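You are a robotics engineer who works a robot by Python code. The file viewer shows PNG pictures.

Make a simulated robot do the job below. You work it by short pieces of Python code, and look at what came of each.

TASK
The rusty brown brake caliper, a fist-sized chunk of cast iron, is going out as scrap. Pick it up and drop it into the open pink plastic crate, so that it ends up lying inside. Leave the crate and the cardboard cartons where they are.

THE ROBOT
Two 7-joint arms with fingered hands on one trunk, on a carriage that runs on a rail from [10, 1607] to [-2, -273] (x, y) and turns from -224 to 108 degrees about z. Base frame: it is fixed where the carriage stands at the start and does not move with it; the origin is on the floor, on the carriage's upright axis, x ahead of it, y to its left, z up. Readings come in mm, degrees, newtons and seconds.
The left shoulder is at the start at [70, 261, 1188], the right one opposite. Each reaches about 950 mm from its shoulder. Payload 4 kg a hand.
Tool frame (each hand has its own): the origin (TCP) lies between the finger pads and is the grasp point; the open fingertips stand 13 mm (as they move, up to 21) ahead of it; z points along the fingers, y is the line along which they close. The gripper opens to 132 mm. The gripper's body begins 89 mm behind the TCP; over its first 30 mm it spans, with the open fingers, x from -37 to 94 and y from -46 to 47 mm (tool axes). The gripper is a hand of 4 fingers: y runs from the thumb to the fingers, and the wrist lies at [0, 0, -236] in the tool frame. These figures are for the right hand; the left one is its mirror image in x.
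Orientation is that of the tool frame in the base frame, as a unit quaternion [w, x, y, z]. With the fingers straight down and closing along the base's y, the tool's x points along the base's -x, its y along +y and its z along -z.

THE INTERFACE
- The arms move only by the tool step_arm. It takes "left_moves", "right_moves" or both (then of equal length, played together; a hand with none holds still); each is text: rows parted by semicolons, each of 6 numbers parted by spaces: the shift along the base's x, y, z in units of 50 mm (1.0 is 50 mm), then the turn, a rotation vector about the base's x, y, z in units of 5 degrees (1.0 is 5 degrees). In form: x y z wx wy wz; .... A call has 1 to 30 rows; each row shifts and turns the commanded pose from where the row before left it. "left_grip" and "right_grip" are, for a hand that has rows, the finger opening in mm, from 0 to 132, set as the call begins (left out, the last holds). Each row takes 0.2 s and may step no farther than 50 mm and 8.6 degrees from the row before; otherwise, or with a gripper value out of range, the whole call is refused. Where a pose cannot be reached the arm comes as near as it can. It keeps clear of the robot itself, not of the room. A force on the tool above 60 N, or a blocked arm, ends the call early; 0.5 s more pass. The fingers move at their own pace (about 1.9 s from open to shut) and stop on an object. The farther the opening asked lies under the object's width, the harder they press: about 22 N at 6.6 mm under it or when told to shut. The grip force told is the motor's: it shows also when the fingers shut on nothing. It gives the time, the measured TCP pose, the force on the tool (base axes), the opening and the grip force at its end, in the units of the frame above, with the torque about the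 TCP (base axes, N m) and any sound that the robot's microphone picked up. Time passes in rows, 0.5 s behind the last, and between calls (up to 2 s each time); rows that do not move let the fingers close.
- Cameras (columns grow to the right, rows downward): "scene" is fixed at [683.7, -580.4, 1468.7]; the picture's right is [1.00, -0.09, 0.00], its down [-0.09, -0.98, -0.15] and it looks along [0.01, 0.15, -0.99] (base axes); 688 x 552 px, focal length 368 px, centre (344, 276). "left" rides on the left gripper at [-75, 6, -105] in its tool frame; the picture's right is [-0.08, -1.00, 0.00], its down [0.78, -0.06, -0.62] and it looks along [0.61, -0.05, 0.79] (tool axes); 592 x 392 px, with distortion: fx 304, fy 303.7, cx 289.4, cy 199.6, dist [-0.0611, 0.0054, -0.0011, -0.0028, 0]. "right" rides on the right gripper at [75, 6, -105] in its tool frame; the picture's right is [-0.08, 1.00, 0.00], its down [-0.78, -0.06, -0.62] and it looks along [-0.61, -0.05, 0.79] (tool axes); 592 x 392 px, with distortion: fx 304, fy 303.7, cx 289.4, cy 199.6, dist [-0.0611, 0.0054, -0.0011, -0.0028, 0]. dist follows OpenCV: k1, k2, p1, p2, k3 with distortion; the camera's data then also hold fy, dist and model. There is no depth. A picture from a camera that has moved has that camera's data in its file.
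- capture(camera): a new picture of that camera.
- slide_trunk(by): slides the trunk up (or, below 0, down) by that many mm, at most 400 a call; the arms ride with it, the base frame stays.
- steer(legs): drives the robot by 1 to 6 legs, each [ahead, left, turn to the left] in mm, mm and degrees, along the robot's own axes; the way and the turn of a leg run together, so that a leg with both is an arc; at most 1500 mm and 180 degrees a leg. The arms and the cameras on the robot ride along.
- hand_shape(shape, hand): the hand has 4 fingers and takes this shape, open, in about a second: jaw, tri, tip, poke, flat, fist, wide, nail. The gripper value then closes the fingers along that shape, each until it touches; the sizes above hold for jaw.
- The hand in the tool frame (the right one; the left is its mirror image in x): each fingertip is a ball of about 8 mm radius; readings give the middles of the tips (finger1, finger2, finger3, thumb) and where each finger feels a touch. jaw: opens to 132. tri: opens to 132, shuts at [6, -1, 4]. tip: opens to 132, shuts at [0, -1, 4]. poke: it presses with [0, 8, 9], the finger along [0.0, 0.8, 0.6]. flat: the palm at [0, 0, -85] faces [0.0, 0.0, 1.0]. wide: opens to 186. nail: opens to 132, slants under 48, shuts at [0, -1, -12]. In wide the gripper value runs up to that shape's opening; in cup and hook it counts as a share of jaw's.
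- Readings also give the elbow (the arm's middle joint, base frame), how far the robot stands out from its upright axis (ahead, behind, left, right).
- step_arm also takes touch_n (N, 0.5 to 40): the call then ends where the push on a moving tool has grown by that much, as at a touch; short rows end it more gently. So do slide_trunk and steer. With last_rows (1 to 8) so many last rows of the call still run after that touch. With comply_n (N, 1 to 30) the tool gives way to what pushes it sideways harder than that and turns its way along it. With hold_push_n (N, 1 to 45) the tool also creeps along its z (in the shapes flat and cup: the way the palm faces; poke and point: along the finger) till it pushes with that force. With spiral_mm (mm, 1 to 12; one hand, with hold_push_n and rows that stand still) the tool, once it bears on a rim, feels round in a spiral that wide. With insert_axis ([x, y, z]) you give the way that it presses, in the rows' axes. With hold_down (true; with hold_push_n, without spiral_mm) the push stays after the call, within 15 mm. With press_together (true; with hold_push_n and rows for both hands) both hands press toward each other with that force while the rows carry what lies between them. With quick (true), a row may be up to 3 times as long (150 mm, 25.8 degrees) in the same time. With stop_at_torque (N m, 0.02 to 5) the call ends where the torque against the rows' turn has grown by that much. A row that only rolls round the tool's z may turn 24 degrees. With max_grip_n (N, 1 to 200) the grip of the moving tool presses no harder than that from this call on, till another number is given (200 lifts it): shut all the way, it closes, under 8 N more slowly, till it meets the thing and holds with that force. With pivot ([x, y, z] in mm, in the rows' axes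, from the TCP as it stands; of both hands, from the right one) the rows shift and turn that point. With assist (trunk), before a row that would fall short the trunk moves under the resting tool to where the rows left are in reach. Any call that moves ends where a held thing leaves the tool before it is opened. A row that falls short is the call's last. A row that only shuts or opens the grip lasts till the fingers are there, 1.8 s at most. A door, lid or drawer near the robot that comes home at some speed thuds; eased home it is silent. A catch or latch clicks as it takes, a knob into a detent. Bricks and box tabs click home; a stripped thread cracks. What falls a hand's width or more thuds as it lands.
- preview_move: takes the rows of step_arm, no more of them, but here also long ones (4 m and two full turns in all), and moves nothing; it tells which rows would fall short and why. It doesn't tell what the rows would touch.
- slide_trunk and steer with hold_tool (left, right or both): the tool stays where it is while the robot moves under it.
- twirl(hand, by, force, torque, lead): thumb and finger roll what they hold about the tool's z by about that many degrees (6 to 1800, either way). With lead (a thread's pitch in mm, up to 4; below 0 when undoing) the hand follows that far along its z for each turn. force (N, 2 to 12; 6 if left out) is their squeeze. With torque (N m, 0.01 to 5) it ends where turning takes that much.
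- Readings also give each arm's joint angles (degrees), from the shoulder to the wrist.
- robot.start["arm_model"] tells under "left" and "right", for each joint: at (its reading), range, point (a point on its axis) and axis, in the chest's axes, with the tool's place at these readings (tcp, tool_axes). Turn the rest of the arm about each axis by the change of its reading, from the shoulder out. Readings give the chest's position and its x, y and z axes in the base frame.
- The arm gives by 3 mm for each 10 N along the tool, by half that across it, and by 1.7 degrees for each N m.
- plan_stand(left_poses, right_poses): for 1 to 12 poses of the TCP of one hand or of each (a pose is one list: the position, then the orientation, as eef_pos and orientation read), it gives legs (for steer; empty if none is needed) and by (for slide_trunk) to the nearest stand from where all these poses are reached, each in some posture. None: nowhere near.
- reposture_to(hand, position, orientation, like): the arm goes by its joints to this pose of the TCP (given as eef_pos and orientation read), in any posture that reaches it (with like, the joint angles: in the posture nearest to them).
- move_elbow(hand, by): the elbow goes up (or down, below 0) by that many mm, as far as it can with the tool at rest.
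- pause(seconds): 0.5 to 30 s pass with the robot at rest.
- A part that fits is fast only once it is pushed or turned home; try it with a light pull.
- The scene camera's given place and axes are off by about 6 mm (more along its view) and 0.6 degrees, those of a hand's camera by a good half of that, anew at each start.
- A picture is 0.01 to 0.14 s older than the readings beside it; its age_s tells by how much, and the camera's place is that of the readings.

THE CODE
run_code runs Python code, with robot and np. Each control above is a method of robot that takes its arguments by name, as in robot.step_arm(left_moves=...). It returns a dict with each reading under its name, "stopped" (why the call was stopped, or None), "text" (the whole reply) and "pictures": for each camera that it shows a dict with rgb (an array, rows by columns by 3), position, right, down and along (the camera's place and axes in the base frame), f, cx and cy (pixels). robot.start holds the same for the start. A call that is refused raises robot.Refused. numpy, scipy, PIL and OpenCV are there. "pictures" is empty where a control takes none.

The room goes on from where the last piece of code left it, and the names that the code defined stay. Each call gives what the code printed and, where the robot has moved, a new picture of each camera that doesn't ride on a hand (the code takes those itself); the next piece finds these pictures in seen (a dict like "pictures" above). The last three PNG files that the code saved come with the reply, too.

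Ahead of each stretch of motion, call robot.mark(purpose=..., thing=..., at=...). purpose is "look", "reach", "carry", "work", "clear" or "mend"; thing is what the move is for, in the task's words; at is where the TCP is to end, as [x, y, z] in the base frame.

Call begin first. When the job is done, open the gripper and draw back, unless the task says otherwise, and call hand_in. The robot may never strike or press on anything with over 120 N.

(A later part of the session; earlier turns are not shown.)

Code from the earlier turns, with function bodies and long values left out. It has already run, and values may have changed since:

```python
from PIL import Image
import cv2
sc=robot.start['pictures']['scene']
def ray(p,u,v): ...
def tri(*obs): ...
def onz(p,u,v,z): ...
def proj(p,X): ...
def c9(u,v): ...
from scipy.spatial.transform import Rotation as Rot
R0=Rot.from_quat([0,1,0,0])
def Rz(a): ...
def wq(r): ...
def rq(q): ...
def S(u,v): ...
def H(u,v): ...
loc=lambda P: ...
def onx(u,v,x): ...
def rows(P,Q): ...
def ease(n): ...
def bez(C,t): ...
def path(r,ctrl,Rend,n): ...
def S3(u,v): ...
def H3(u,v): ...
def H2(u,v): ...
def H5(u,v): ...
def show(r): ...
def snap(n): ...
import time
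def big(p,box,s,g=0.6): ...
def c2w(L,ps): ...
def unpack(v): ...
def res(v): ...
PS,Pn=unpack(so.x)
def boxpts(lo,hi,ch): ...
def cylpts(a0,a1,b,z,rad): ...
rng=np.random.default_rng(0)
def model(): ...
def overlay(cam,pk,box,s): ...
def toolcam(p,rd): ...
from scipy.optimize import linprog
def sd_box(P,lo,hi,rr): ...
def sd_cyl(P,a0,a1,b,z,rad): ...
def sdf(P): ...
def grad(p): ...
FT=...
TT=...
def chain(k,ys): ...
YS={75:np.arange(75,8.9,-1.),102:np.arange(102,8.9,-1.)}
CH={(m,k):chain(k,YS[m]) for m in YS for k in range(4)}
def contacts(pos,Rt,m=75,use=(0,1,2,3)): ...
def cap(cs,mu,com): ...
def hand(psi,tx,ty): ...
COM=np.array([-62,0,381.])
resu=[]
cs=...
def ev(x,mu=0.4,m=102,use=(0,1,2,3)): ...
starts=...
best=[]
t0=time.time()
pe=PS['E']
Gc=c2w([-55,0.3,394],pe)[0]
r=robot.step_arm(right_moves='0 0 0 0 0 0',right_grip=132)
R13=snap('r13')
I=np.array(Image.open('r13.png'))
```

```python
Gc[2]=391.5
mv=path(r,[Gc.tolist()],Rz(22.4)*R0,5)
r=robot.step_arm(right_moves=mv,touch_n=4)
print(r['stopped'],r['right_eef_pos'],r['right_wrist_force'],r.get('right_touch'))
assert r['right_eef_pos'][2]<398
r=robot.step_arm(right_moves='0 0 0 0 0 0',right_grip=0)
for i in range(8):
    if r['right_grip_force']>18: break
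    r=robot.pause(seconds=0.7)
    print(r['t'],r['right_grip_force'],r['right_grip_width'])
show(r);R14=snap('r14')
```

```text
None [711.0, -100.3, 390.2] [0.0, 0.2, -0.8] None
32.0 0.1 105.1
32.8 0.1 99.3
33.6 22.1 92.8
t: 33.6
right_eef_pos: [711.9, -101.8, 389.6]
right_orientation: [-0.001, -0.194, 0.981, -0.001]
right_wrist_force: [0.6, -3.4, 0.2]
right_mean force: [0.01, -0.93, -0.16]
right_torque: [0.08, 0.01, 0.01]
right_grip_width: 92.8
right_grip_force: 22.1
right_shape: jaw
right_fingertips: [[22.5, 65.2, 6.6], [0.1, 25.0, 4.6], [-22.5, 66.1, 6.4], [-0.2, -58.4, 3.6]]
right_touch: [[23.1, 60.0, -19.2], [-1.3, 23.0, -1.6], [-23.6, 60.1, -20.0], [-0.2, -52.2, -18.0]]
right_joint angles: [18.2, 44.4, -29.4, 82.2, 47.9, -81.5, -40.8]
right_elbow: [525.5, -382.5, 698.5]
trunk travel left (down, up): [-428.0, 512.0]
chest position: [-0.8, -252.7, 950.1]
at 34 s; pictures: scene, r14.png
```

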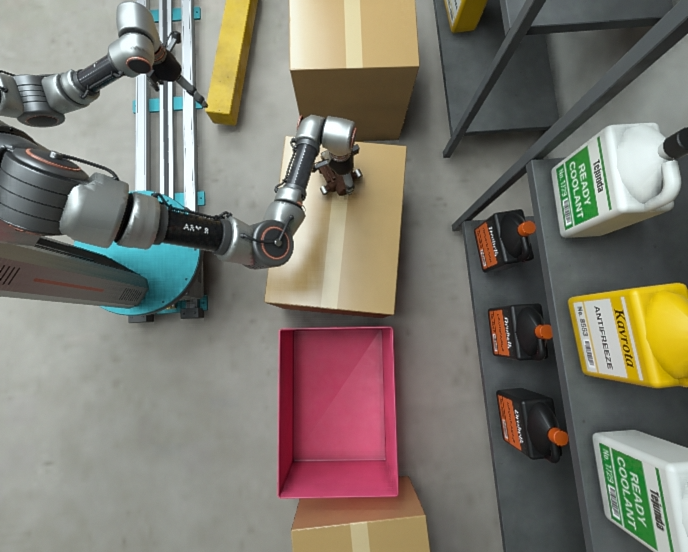

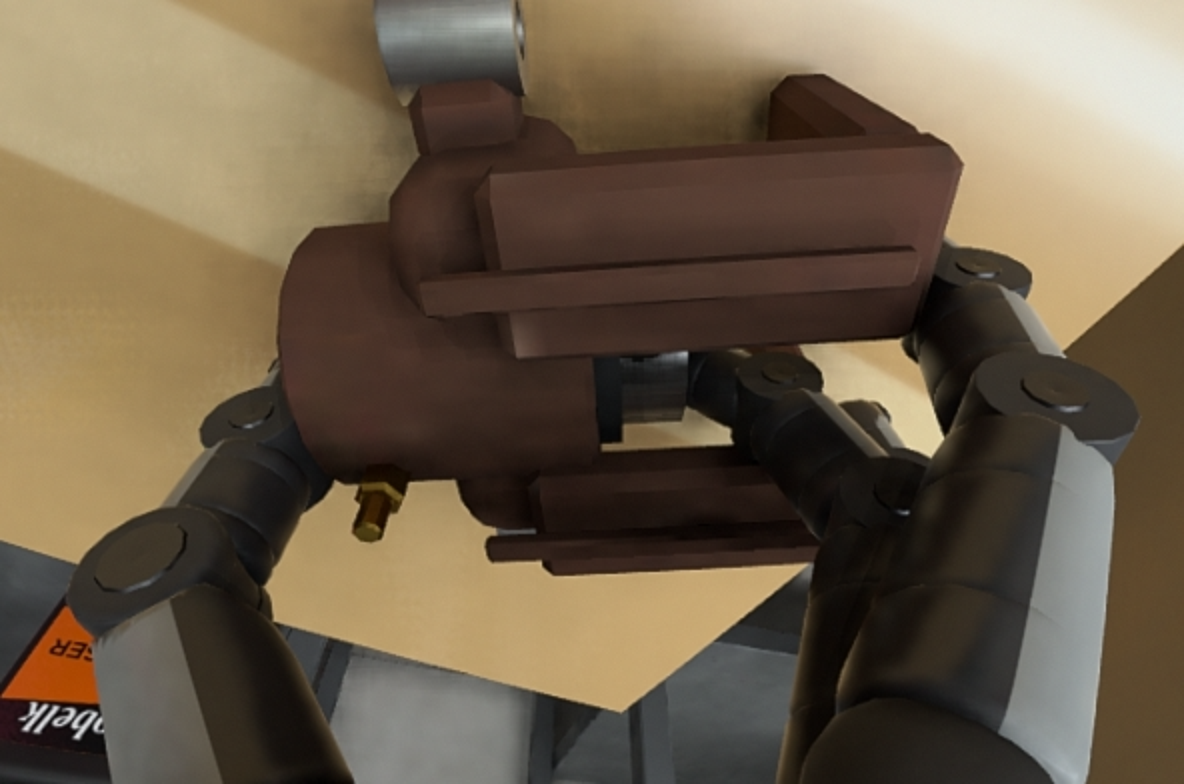

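```python
robot.mark(purpose='carry',thing='brake caliper',at=[711,-101,402])
pics=[R14]
for i in range(3):
    r=robot.step_arm(right_moves='0 0 0.04 0 0 0; 0 0 0.04 0 0 0')
    print(r['stopped'],r['right_eef_pos'],r['right_wrist_force'],r['right_torque'],r['right_grip_force'],r['right_fingertips'],r.get('right_touch'))
    pics.append(robot.capture(camera='right')['pictures']['right'])
    if r['stopped']: break
W=Image.new('RGB',(1184,784))
for i,p in enumerate(pics): W.paste(Image.fromarray(p['rgb']),((i%2)*592,(i//2)*392))
W.save('seq.png')
Image.fromarray(pics[-1]['rgb']).resize((1184,784),Image.BICUBIC).save('r15.png')
```

```text
None [711.8, -101.7, 389.8] [3.5, -2.5, -7.4] [0.09, 0.07, 0.02] 22.3 [[22.5, 65.2, 6.6], [0.0, 24.4, 5.2], [-22.5, 66.1, 6.4], [-0.2, -58.4, 3.6]] [[23.3, 60.6, -19.5], [-1.5, 23.7, -1.3], [-22.7, 60.3, -20.1], [1.0, -52.0, -18.2]]
None [709.8, -101.8, 390.3] [0.0, -0.3, -17.7] [0.1, 0.03, 0.02] 21.4 [[22.5, 65.2, 6.6], [0.0, 25.0, 6.0], [-22.5, 66.1, 6.4], [-0.2, -58.4, 3.6]] [[23.4, 59.9, -18.8], [-1.4, 23.4, 0.1], [-22.3, 60.2, -18.7], [0.6, -51.8, -17.4]]
None [709.4, -99.7, 395.5] [0.0, -0.4, -21.6] [0.15, -0.04, 0.0] 21.9 [[23.2, 65.5, 5.3], [0.0, 25.0, 6.0], [-22.5, 66.1, 6.4], [-0.2, -58.4, 3.6]] [[22.5, 59.9, 4.7], [-0.3, 22.5, -0.2], [-23.0, 59.5, -18.4], [0.2, -51.8, -16.8]]
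at 36 s; pictures: scene, seq.png, r15.png
```

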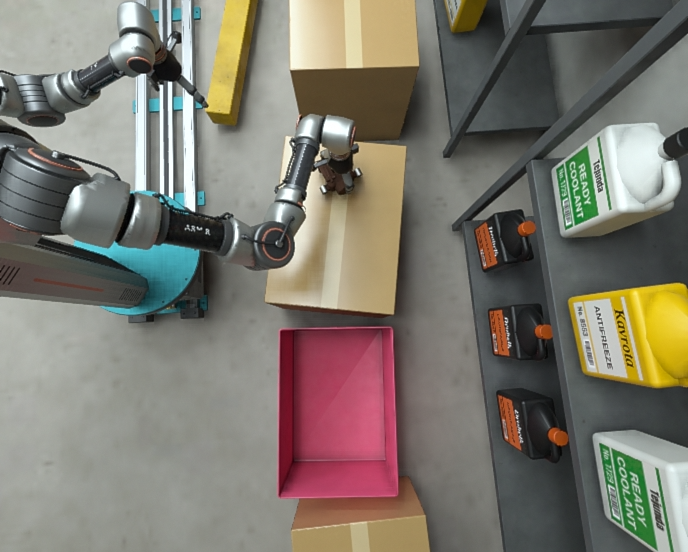

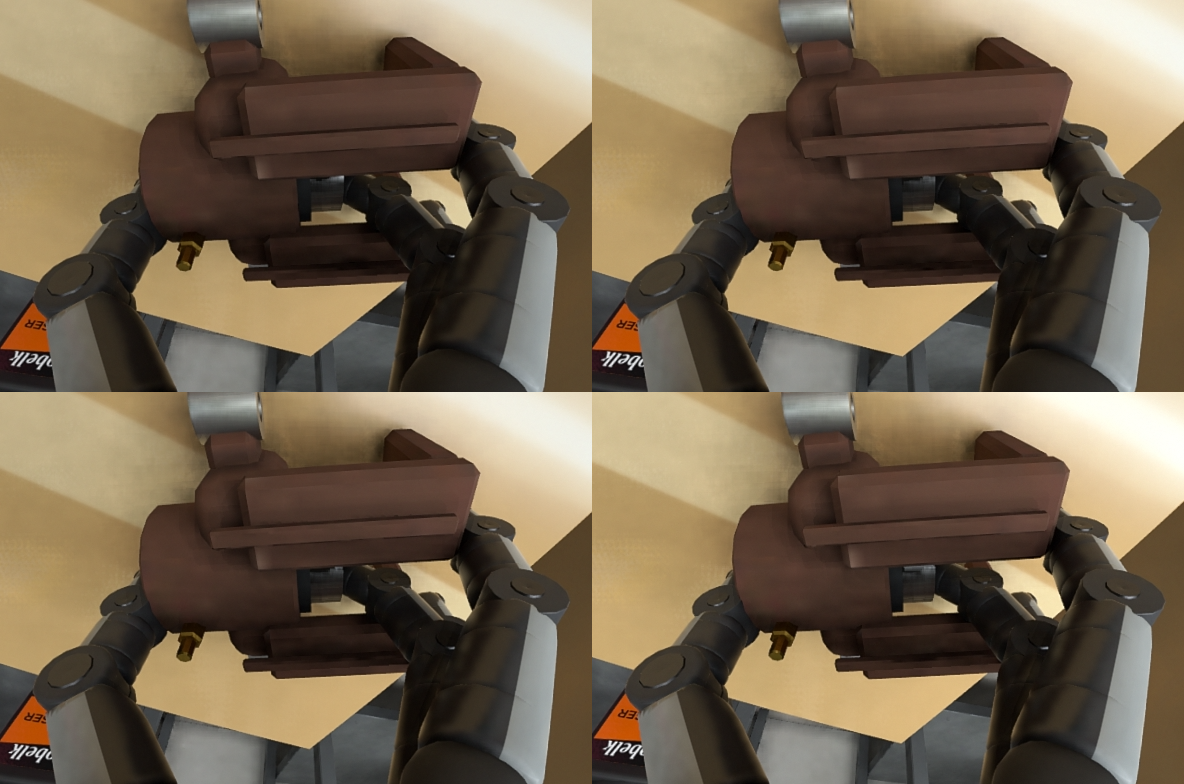

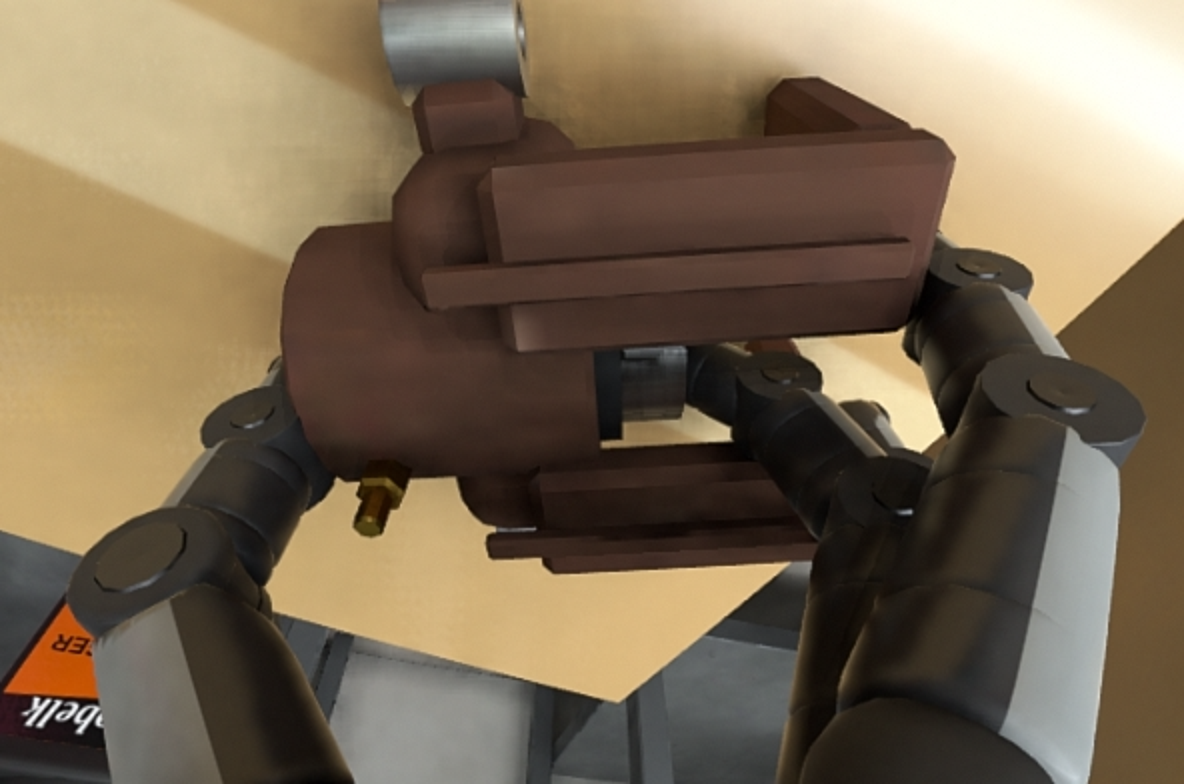

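```python
def shift(p,q):
    out=[]
    for (x0,y0,x1,y1) in ((205,125,270,170),(415,105,460,160),(170,228,212,272)):
        g=lambda im:cv2.GaussianBlur(cv2.cvtColor(im,cv2.COLOR_RGB2GRAY).astype(np.float32),(0,0),0.8)
        A=cv2.resize(g(p['rgb'])[y0:y1,x0:x1],None,fx=4,fy=4,interpolation=cv2.INTER_CUBIC);B=cv2.resize(g(q['rgb'])[y0-20:y1+20,x0-20:x1+20],None,fx=4,fy=4,interpolation=cv2.INTER_CUBIC)
        _,s,_,l=cv2.minMaxLoc(cv2.matchTemplate(B,A,cv2.TM_CCOEFF_NORMED));out.append((l[0]/4-20,l[1]/4-20,round(s,2)))
    return out
print([shift(pics[0],p) for p in pics[1:]])
Pref=pics[-1]
robot.mark(purpose='carry',thing='brake caliper',at=[710,-100,415])
r=robot.step_arm(right_moves='; '.join('0 0 %.3f 0 0 0'%(d/50) for d in (1,2,3,3,3,3,2,2,1)))
show(r);R16=snap('r16');print(shift(Pref,R16))
```

```text
[[(-0.25, -0.25, 0.98), (-1.0, -0.25, 0.99), (0.0, -0.25, 1.0)], [(0.0, -1.5, 0.97), (-1.25, -1.25, 0.99), (0.25, -1.0, 1.0)], [(0.75, -4.0, 0.96), (-2.0, -4.25, 0.99), (0.5, -2.0, 0.99)]]
t: 38.5
right_eef_pos: [711.4, -101.4, 423.4]
right_orientation: [-0.001, -0.193, 0.981, 0.003]
right_wrist_force: [-1.2, 0.3, -21.1]
right_torque: [0.14, -0.06, 0.02]
right_grip_width: 91.8
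right_grip_force: 22.1
right_shape: jaw
right_fingertips: [[23.2, 65.5, 5.3], [0.0, 25.0, 6.0], [-22.5, 66.1, 6.4], [-0.2, -58.4, 3.6]]
right_touch: [[22.3, 60.0, 5.2], [0.4, 22.6, 0.2], [-22.1, 60.5, -18.8], [-0.1, -51.9, -16.8]]
right_joint angles: [17.7, 47.0, -27.6, 88.1, 49.5, -85.4, -38.6]
right_elbow: [532.4, -392.6, 706.7]
right joints allow a turn about the tool's z of: [280.0, -140.0]
trunk travel left (down, up): [-428.0, 512.0]
chest position: [1.8, -252.8, 951.3]
[(0.25, -1.0, 0.99), (-0.5, -0.75, 0.99), (0.25, -0.5, 1.0)]
at 38 s; pictures: scene, r16.png
```

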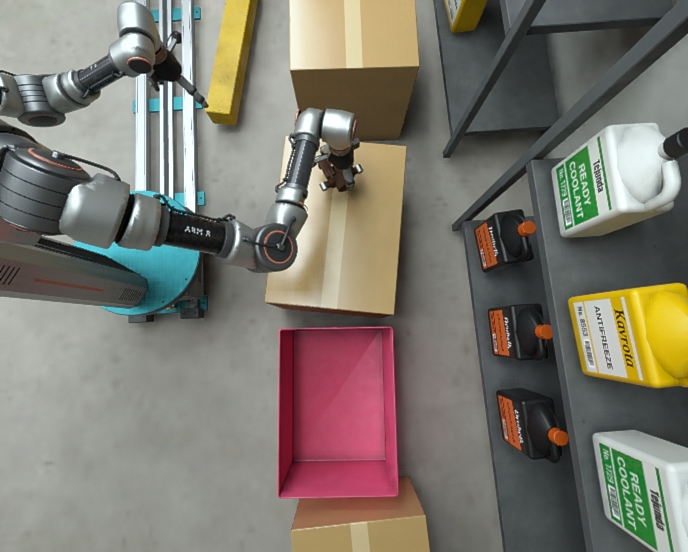

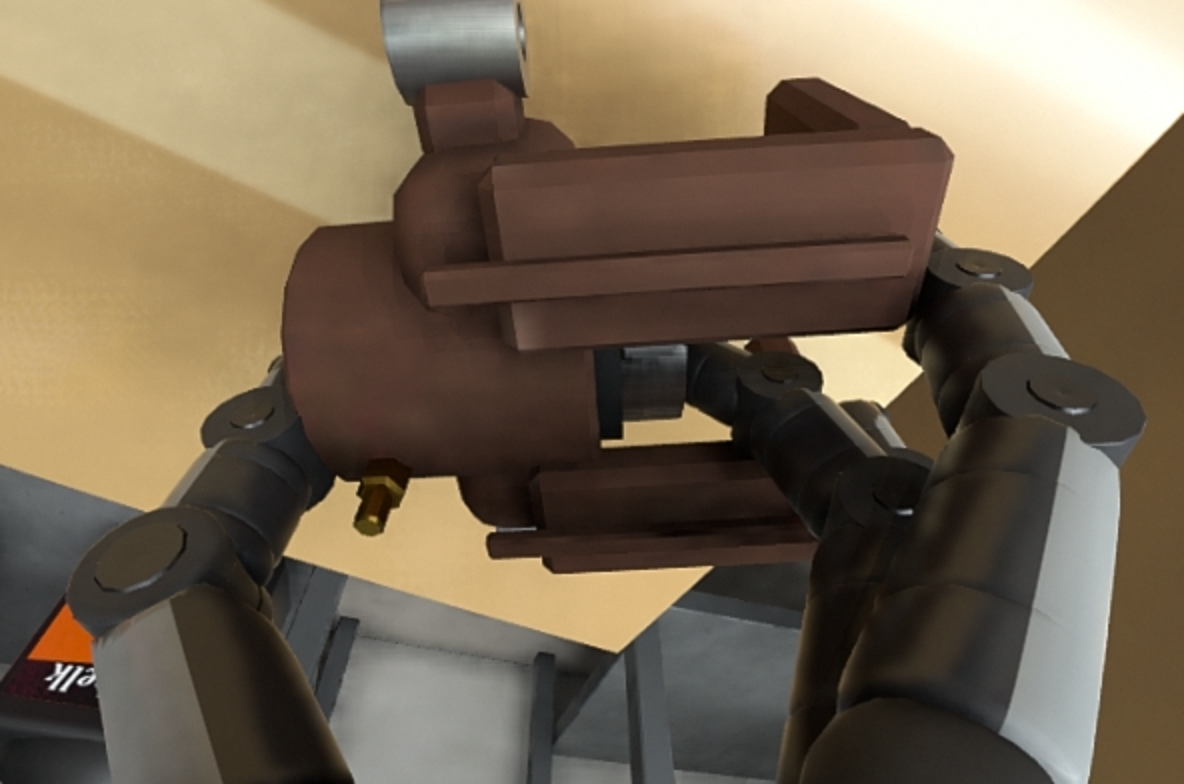

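```python
def ease(n):
    t=np.linspace(0,1,n+1);return 3*t**2-2*t**3
Rc=Rz(-5)*R0
mv=path(r,[[690,-330,432],[645,-640,432],[634,-770,430],[634,-780,375]],Rc,28)
pv=robot.preview_move(right_moves=mv);print(pv['text'])
assert 'every row is in reach' in pv['text']
robot.mark(purpose='carry',thing='brake caliper',at=[634,-780,375])
r=robot.step_arm(right_moves=mv)
print(r['text']);R17=snap('r17');print(shift(Pref,R17))
```

```text
every row is in reach
right fingertips at the last pose, as now bent (base frame): [[616.0, -711.0, 369.0], [635.0, -754.0, 368.0], [662.0, -715.0, 368.0], [628.0, -837.0, 370.0]]
t: 44.9
left_eef_pos: [266.4, 149.8, 487.5]
left_orientation: [0.0, -0.475, 0.88, 0.003]
left_wrist_force: [0.5, 0.0, 1.0]
left_torque: [0.02, 0.0, -0.01]
left_grip_width: 131.7
left_grip_force: 0.0
left_shape: jaw
left_fingertips: [[-23.2, 74.4, 4.7], [0.0, 73.8, 6.0], [23.2, 73.7, 5.0], [0.0, -76.7, 3.7]]
left_joint angles: [23.3, -5.1, -48.2, 94.5, 15.2, -113.3, 142.9]
left_elbow: [-43.3, 58.9, 620.3]
right_eef_pos: [634.3, -779.4, 374.5]
right_orientation: [-0.001, 0.04, 0.999, -0.001]
right_wrist_force: [0.1, -0.1, -21.5]
right_torque: [0.11, -0.11, 0.01]
right_grip_width: 91.3
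right_grip_force: 22.0
right_shape: jaw
right_fingertips: [[23.2, 64.7, 6.0], [0.1, 25.4, 6.5], [-22.5, 66.1, 6.4], [-0.2, -58.4, 3.6]]
right_touch: [[23.2, 59.2, 4.2], [0.0, 22.4, 2.7], [-22.5, 60.2, -18.7], [-0.5, -52.4, -15.8]]
right_joint angles: [-45.4, 35.7, 56.0, 60.7, 59.9, -70.6, -96.2]
right_elbow: [348.7, -629.9, 734.3]
right joints allow a turn about the tool's z of: [310.0, -80.0]
trunk travel left (down, up): [-428.0, 512.0]
robot x, y, heading: [-4.2, -249.2, 56.6]
stands out: [1803.0, 259.0, 1228.0, 868.0]
chest position: [0.8, -254.2, 950.2]
chest axes: [[0.5489, 0.8359, 0.0003], [-0.8359, 0.5489, 0.0029], [0.0023, -0.0019, 1.0]]
[(2.25, -5.25, 0.96), (-3.0, -4.75, 0.97), (1.75, -3.5, 0.95)]
at 45 s; pictures: scene, r17.png
```

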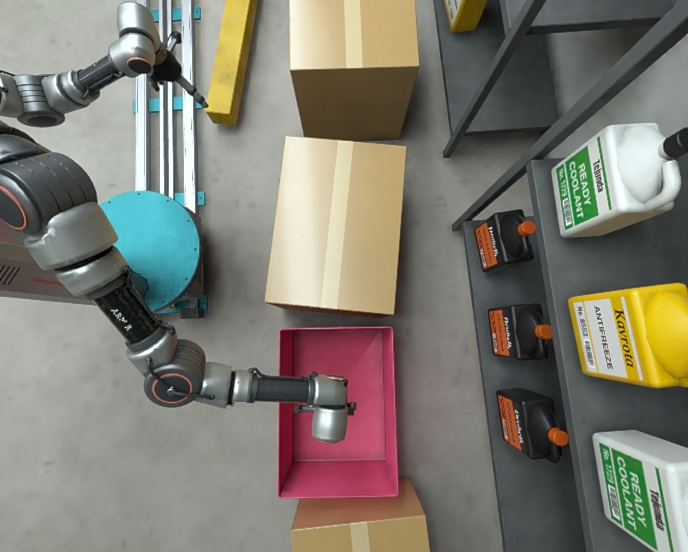

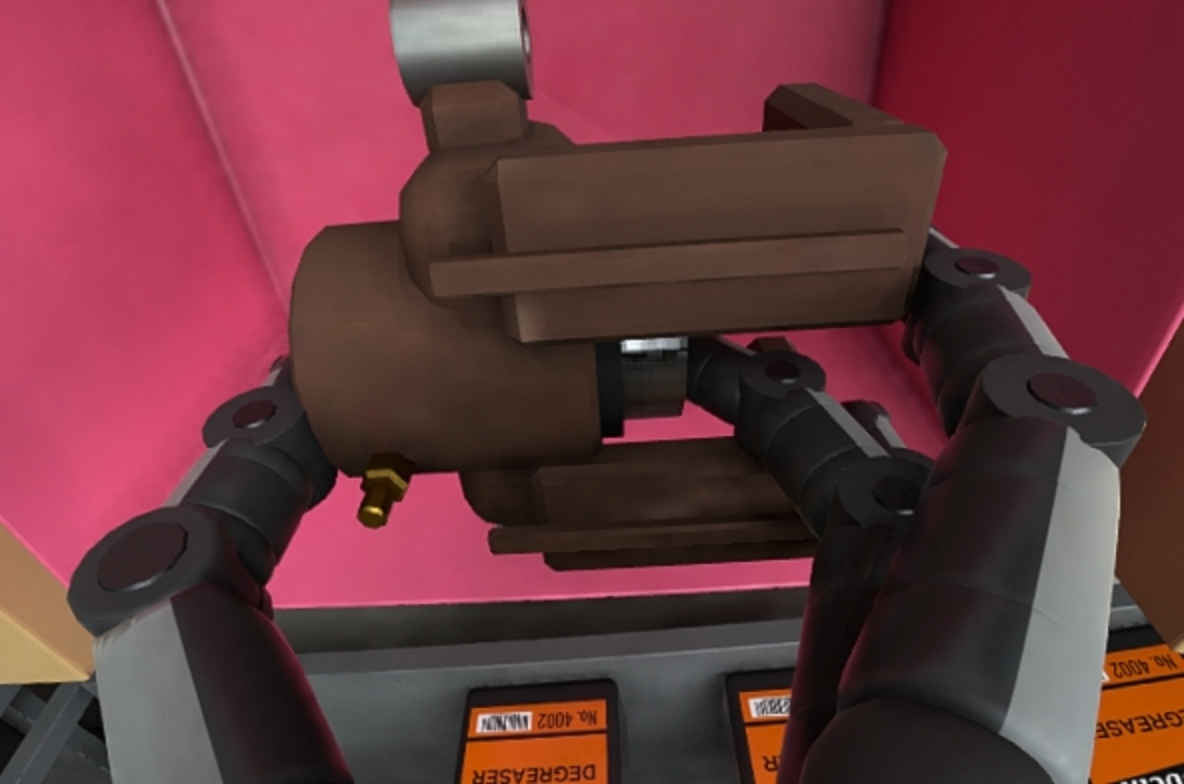

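```python
am=robot.start['arm_model']['right']
def fk(r):
    q=np.array(r['right_joint angles'])-am['at'];Rr=Rot.identity();t=np.zeros(3);Pj=[];Ax=[]
    for i in range(7):
        p=Rr.apply(am['point'][i])+t;ax=Rr.apply(am['axis'][i]);Pj.append(p);Ax.append(ax)
        Ri=Rot.from_rotvec(np.radians(q[i])*ax/np.linalg.norm(ax));Rr=Ri*Rr;t=Ri.apply(t-p)+p
    C=np.array(r['chest axes']).T;c=np.array(r['chest position'])
    return [C@p+c for p in Pj],[C@a for a in Ax],C@(Rr.apply(am['tcp'])+t)+c
Pj,Ax,tcp=fk(r);print(np.round(Pj),np.round(Ax,2),tcp)
rim=np.array([[481.6,-549.1,302],[838.5,-577.7,302],[799.7,-1068.1,302],[448.1,-1042.3,302]])
RP=np.vstack([np.linspace(rim[i],rim[(i+1)%4],120) for i in range(4)])
fa=np.vstack([Pj[4]+np.linspace(-60,225,60)[:,None]*Ax[4],np.linspace(Pj[3],Pj[4],10)])
for d in (280,295,310,325): print(d,np.linalg.norm((fa-[0,0,d])[:,None]-RP[None],axis=-1).min().round())
s4=seen['scene'];I=np.array(Image.fromarray(s4['rgb']).crop((120,310,420,490)).resize((1200,720),Image.LANCZOS))
for p in fa[::3]:
    u=(proj(s4,p)+0.5-[120,310])*4;cv2.circle(I,tuple(u.astype(int).tolist()),3,(0,255,0),-1)
Image.fromarray(I).save('crop.png')
```

```text
[[ 196. -299.  950.]
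 [ 257. -339.  949.]
 [ 276. -429.  885.]
 [ 351. -630.  734.]
 [ 438. -675.  684.]
 [ 634. -778.  610.]
 [ 634. -778.  555.]] [[ 0.84 -0.55 -0.  ]
 [-0.38 -0.59  0.71]
 [ 0.17 -0.8  -0.57]
 [ 0.19 -0.54  0.82]
 [ 0.93 -0.18 -0.33]
 [-0.19 -0.98  0.  ]
 [-0.   -0.   -1.  ]] [ 634.20554481 -779.20151579  373.6976775 ]
280 85.0
295 71.0
310 57.0
325 43.0
at 45 s; pictures: crop.png
```

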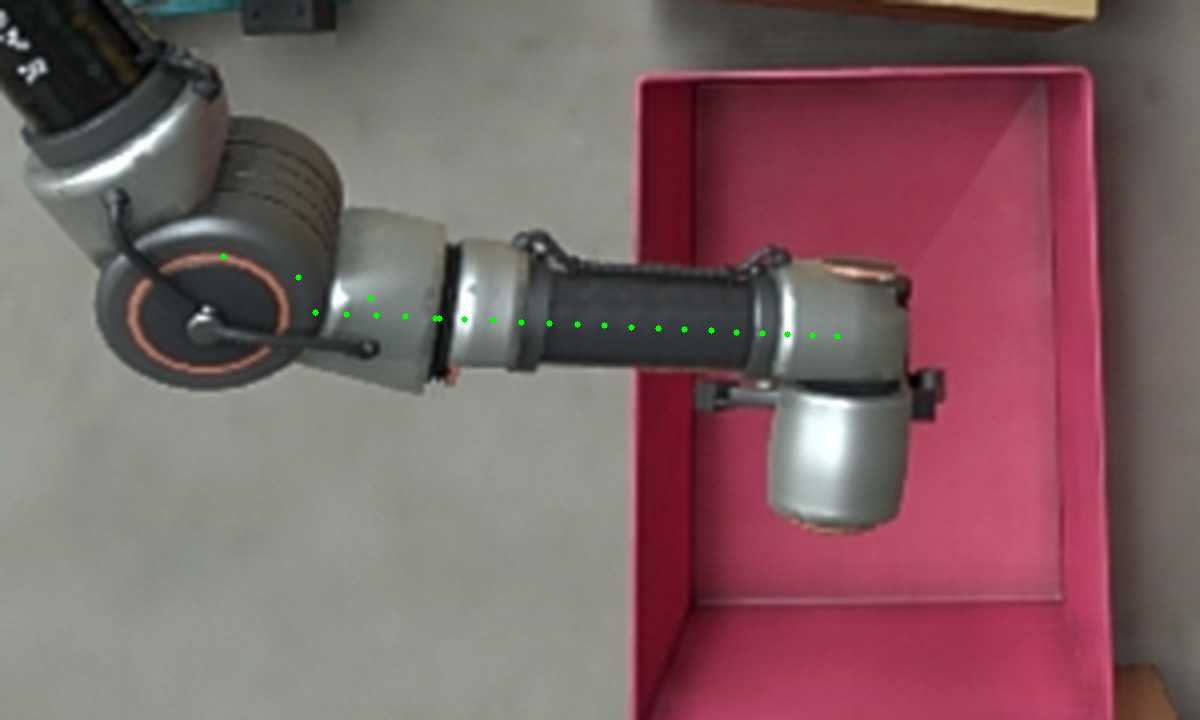

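```python
robot.mark(purpose='carry',thing='brake caliper',at=[634,-780,75])
r=robot.slide_trunk(by=-300)
print(r['text']);R18=snap('r18');print(shift(Pref,R18))
```

```text
t: 49.1
left_eef_pos: [266.7, 149.7, 187.6]
left_orientation: [0.0, -0.475, 0.88, 0.002]
left_wrist_force: [-0.3, 0.3, -0.1]
left_torque: [0.0, 0.0, 0.0]
left_grip_width: 131.7
left_grip_force: 0.1
left_shape: jaw
left_fingertips: [[-23.2, 74.4, 4.7], [0.0, 73.8, 6.0], [23.2, 73.7, 5.0], [0.0, -76.7, 3.7]]
left_joint angles: [23.4, -5.1, -48.2, 94.6, 15.2, -113.4, 143.0]
left_elbow: [-41.5, 58.9, 320.1]
right_eef_pos: [633.4, -779.2, 75.1]
right_orientation: [-0.001, 0.045, 0.999, 0.0]
right_wrist_force: [-0.6, 0.8, -21.6]
right_torque: [0.11, -0.12, 0.0]
right_grip_width: 91.3
right_grip_force: 22.0
right_shape: jaw
right_fingertips: [[23.2, 64.7, 6.0], [0.1, 25.4, 6.5], [-22.5, 66.1, 6.4], [-0.2, -58.4, 3.6]]
right_touch: [[23.2, 60.4, 4.5], [-0.2, 23.0, 1.8], [-23.0, 60.0, -18.3], [0.3, -51.7, -16.0]]
right_joint angles: [-45.5, 35.7, 56.5, 60.9, 60.1, -71.1, -95.9]
right_elbow: [349.9, -629.4, 437.5]
trunk travel left (down, up): [-128.0, 812.0]
robot x, y, heading: [-4.2, -249.2, 56.6]
stands out: [1803.0, 259.0, 1228.0, 866.0]
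chest position: [-1.2, -254.2, 649.8]
chest axes: [[0.549, 0.8358, 0.0004], [-0.8358, 0.549, 0.0027], [0.002, -0.0019, 1.0]]
[(2.0, -5.0, 0.92), (-2.75, -4.75, 0.92), (1.75, -4.0, 0.97)]
at 49 s; pictures: scene, r18.png
```

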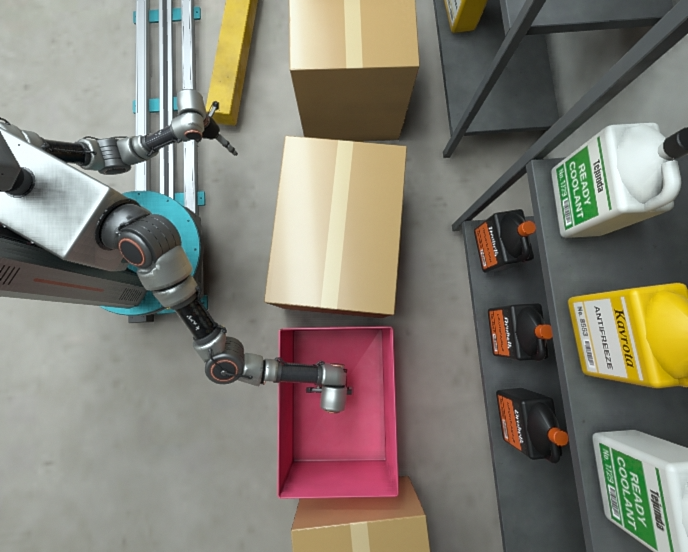

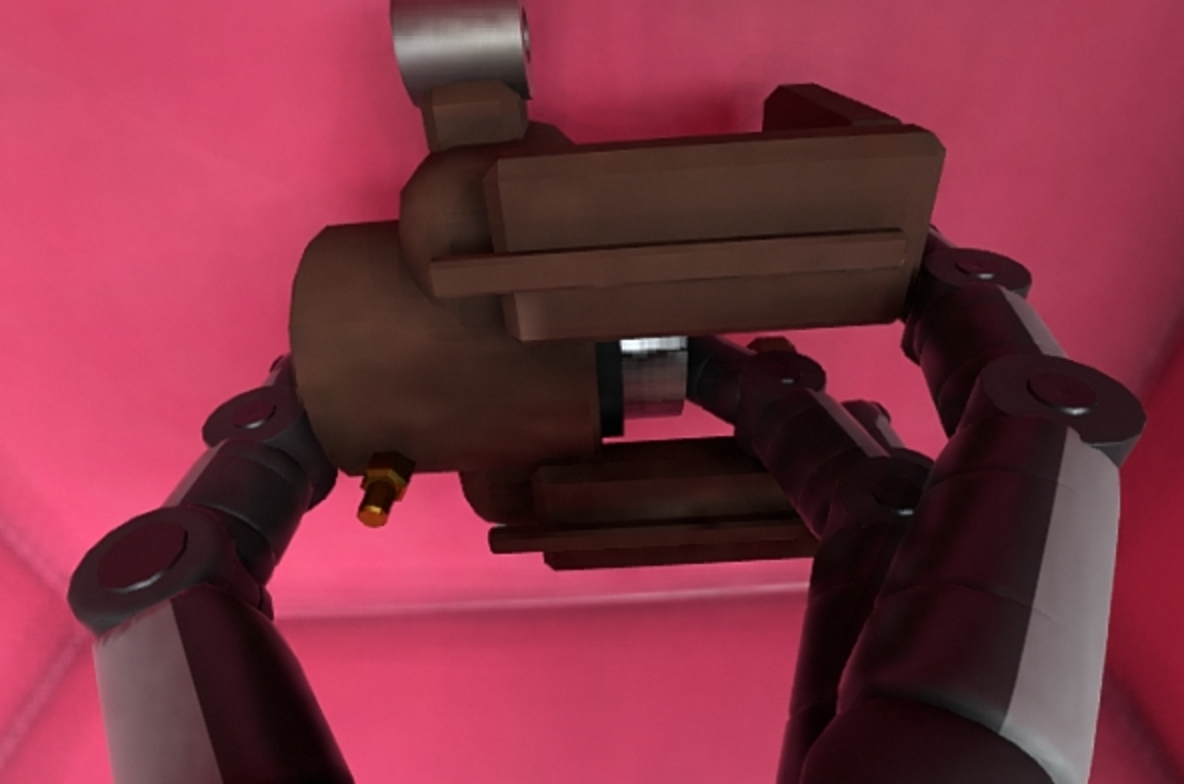

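```python
robot.mark(purpose='clear',thing='brake caliper',at=[634,-780,75])
r=robot.step_arm(right_moves='0 0 0 0 0 0',right_grip=132)
show(r);R19=snap('r19')
```

```text
t: 51.2
right_eef_pos: [633.4, -779.4, 73.8]
right_orientation: [-0.001, 0.044, 0.999, -0.001]
right_wrist_force: [-1.2, 0.2, 0.8]
right_mean force: [0.09, -0.09, -3.51]
right_torque: [0.02, 0.01, 0.03]
right_grip_width: 131.9
right_grip_force: 0.0
right_shape: jaw
right_fingertips: [[23.0, 74.4, 4.3], [0.3, 74.4, 6.0], [-22.7, 73.3, 5.6], [0.3, -75.8, 3.4]]
right_joint angles: [-44.9, 36.0, 55.9, 59.8, 60.0, -70.7, -96.1]
right_elbow: [352.1, -627.8, 432.8]
right joints allow a turn about the tool's z of: [310.0, -80.0]
trunk travel left (down, up): [-128.0, 812.0]
chest position: [-1.5, -253.3, 649.4]
at 51 s; pictures: scene, r19.png
```

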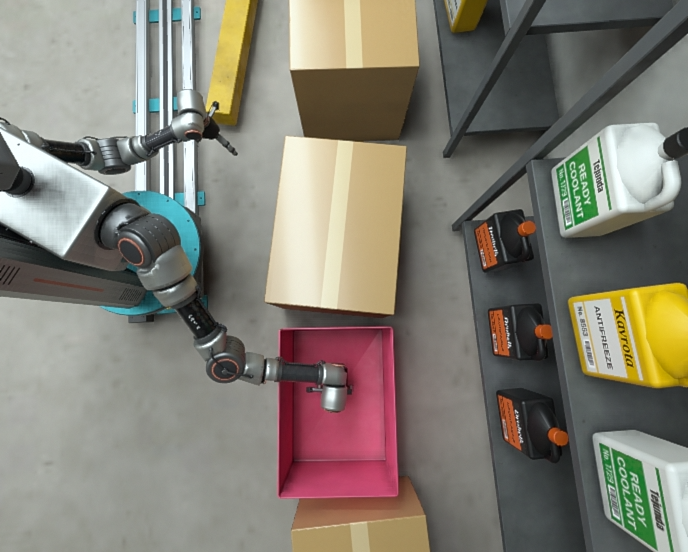

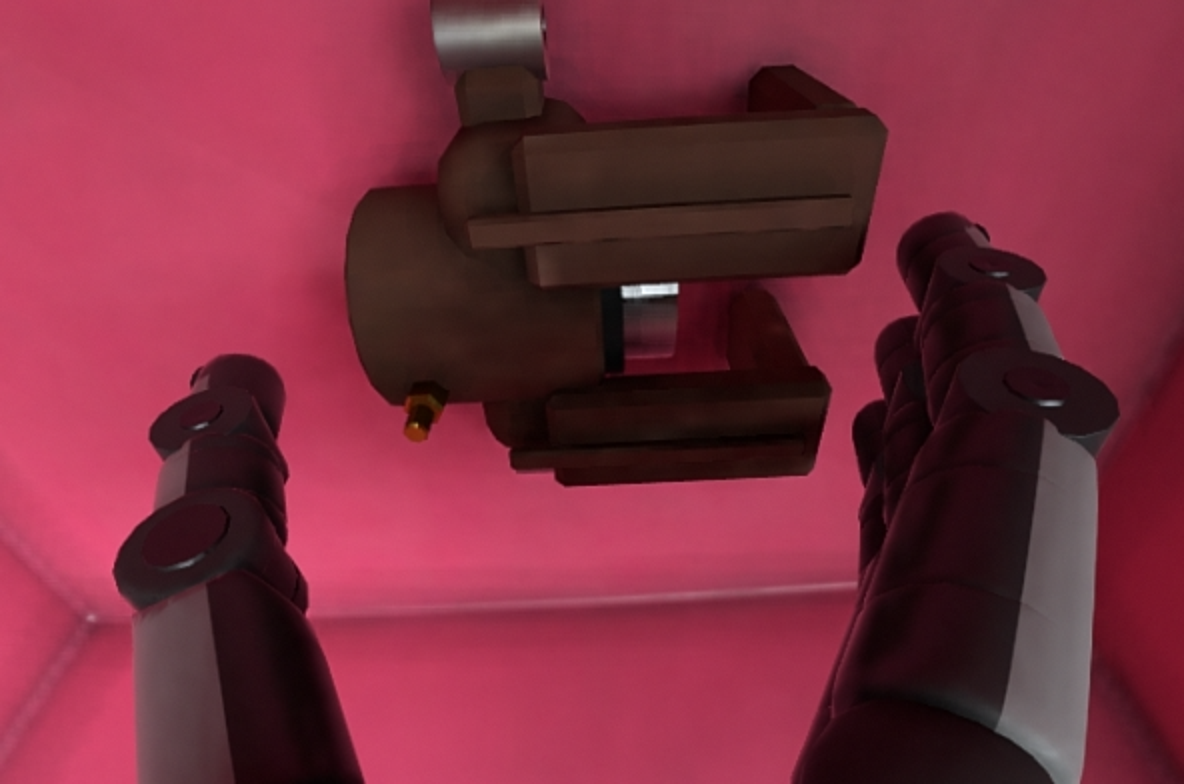

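```python
robot.mark(purpose='clear',thing='brake caliper',at=[634,-780,450])
r=robot.slide_trunk(by=375)
show(r);R20=snap('r20')
s5=robot.capture(camera='scene')['pictures']['scene']
W=Image.new('RGB',(880,1104))
for i,p in enumerate((sc,s5)): W.paste(Image.fromarray(p['rgb']).crop((230,0,450,552)).resize((440,1104),Image.LANCZOS),(440*i,0))
W.save('cmp.png')
```

```text
t: 56.3
right_eef_pos: [634.5, -779.1, 449.4]
right_orientation: [-0.001, 0.044, 0.999, -0.001]
right_wrist_force: [-1.2, -0.6, 0.2]
right_torque: [0.04, -0.01, 0.03]
right_grip_width: 131.9
right_grip_force: 0.1
right_shape: jaw
right_fingertips: [[23.0, 74.4, 4.3], [0.3, 74.4, 6.0], [-22.7, 73.3, 5.6], [0.3, -75.8, 3.4]]
right_joint angles: [-45.3, 35.9, 56.0, 60.4, 60.0, -70.9, -95.8]
right_elbow: [348.4, -629.4, 806.1]
trunk travel left (down, up): [-503.0, 437.0]
chest position: [-1.4, -252.3, 1022.6]
at 56 s; pictures: scene, r20.png, cmp.png
```

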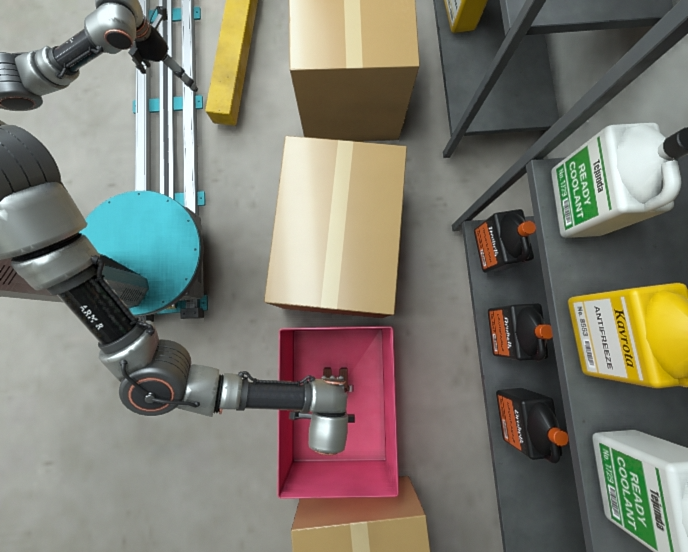

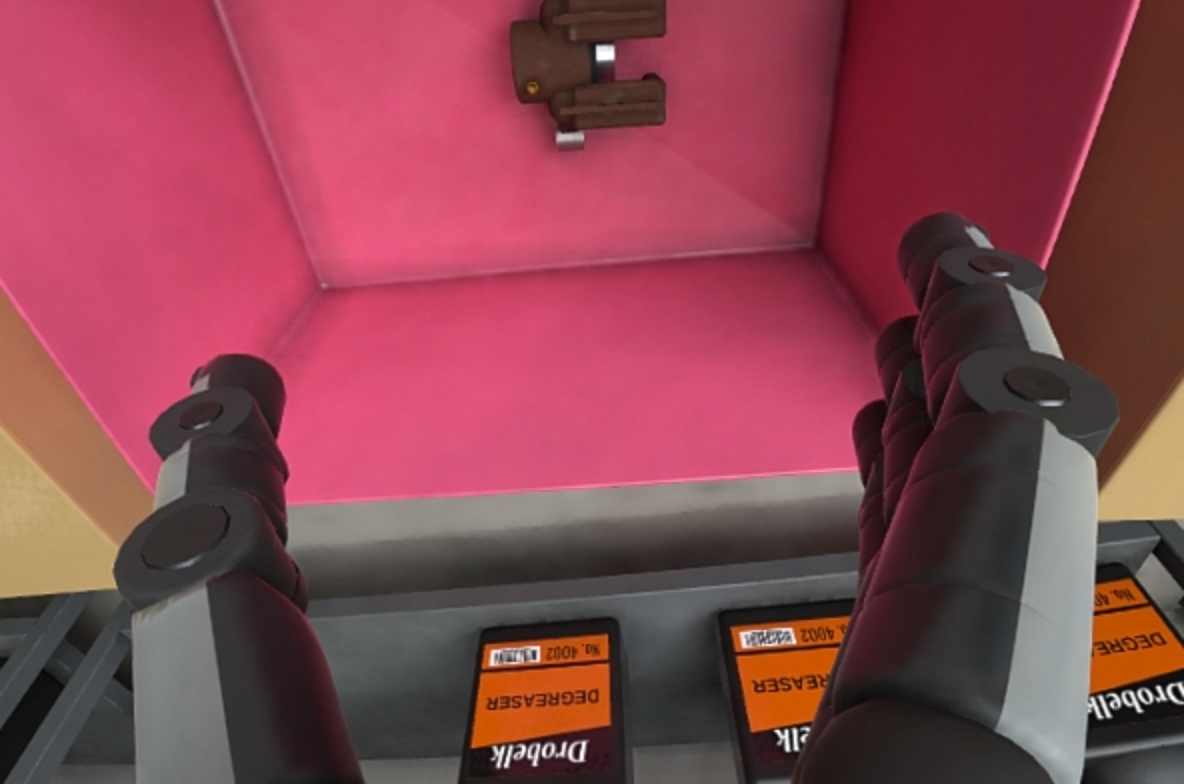

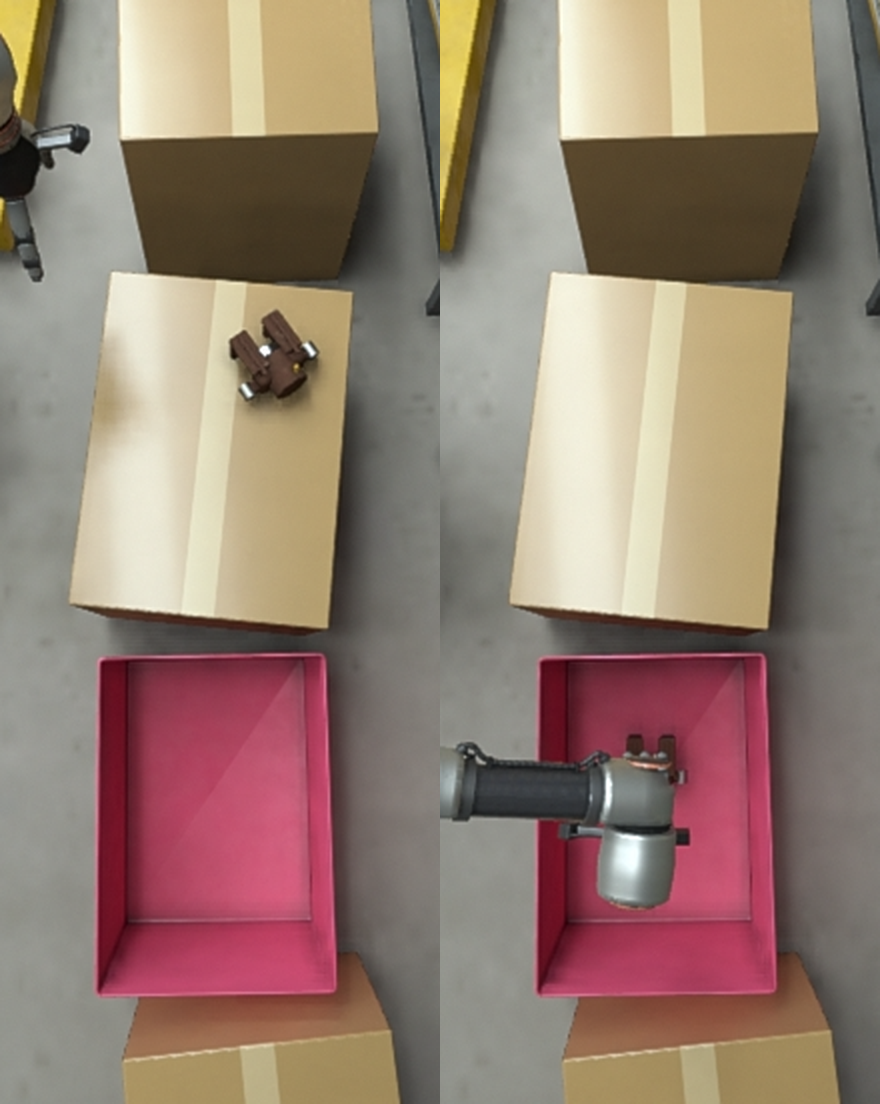

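Request:
hand_in()

```text
Handed in.
```

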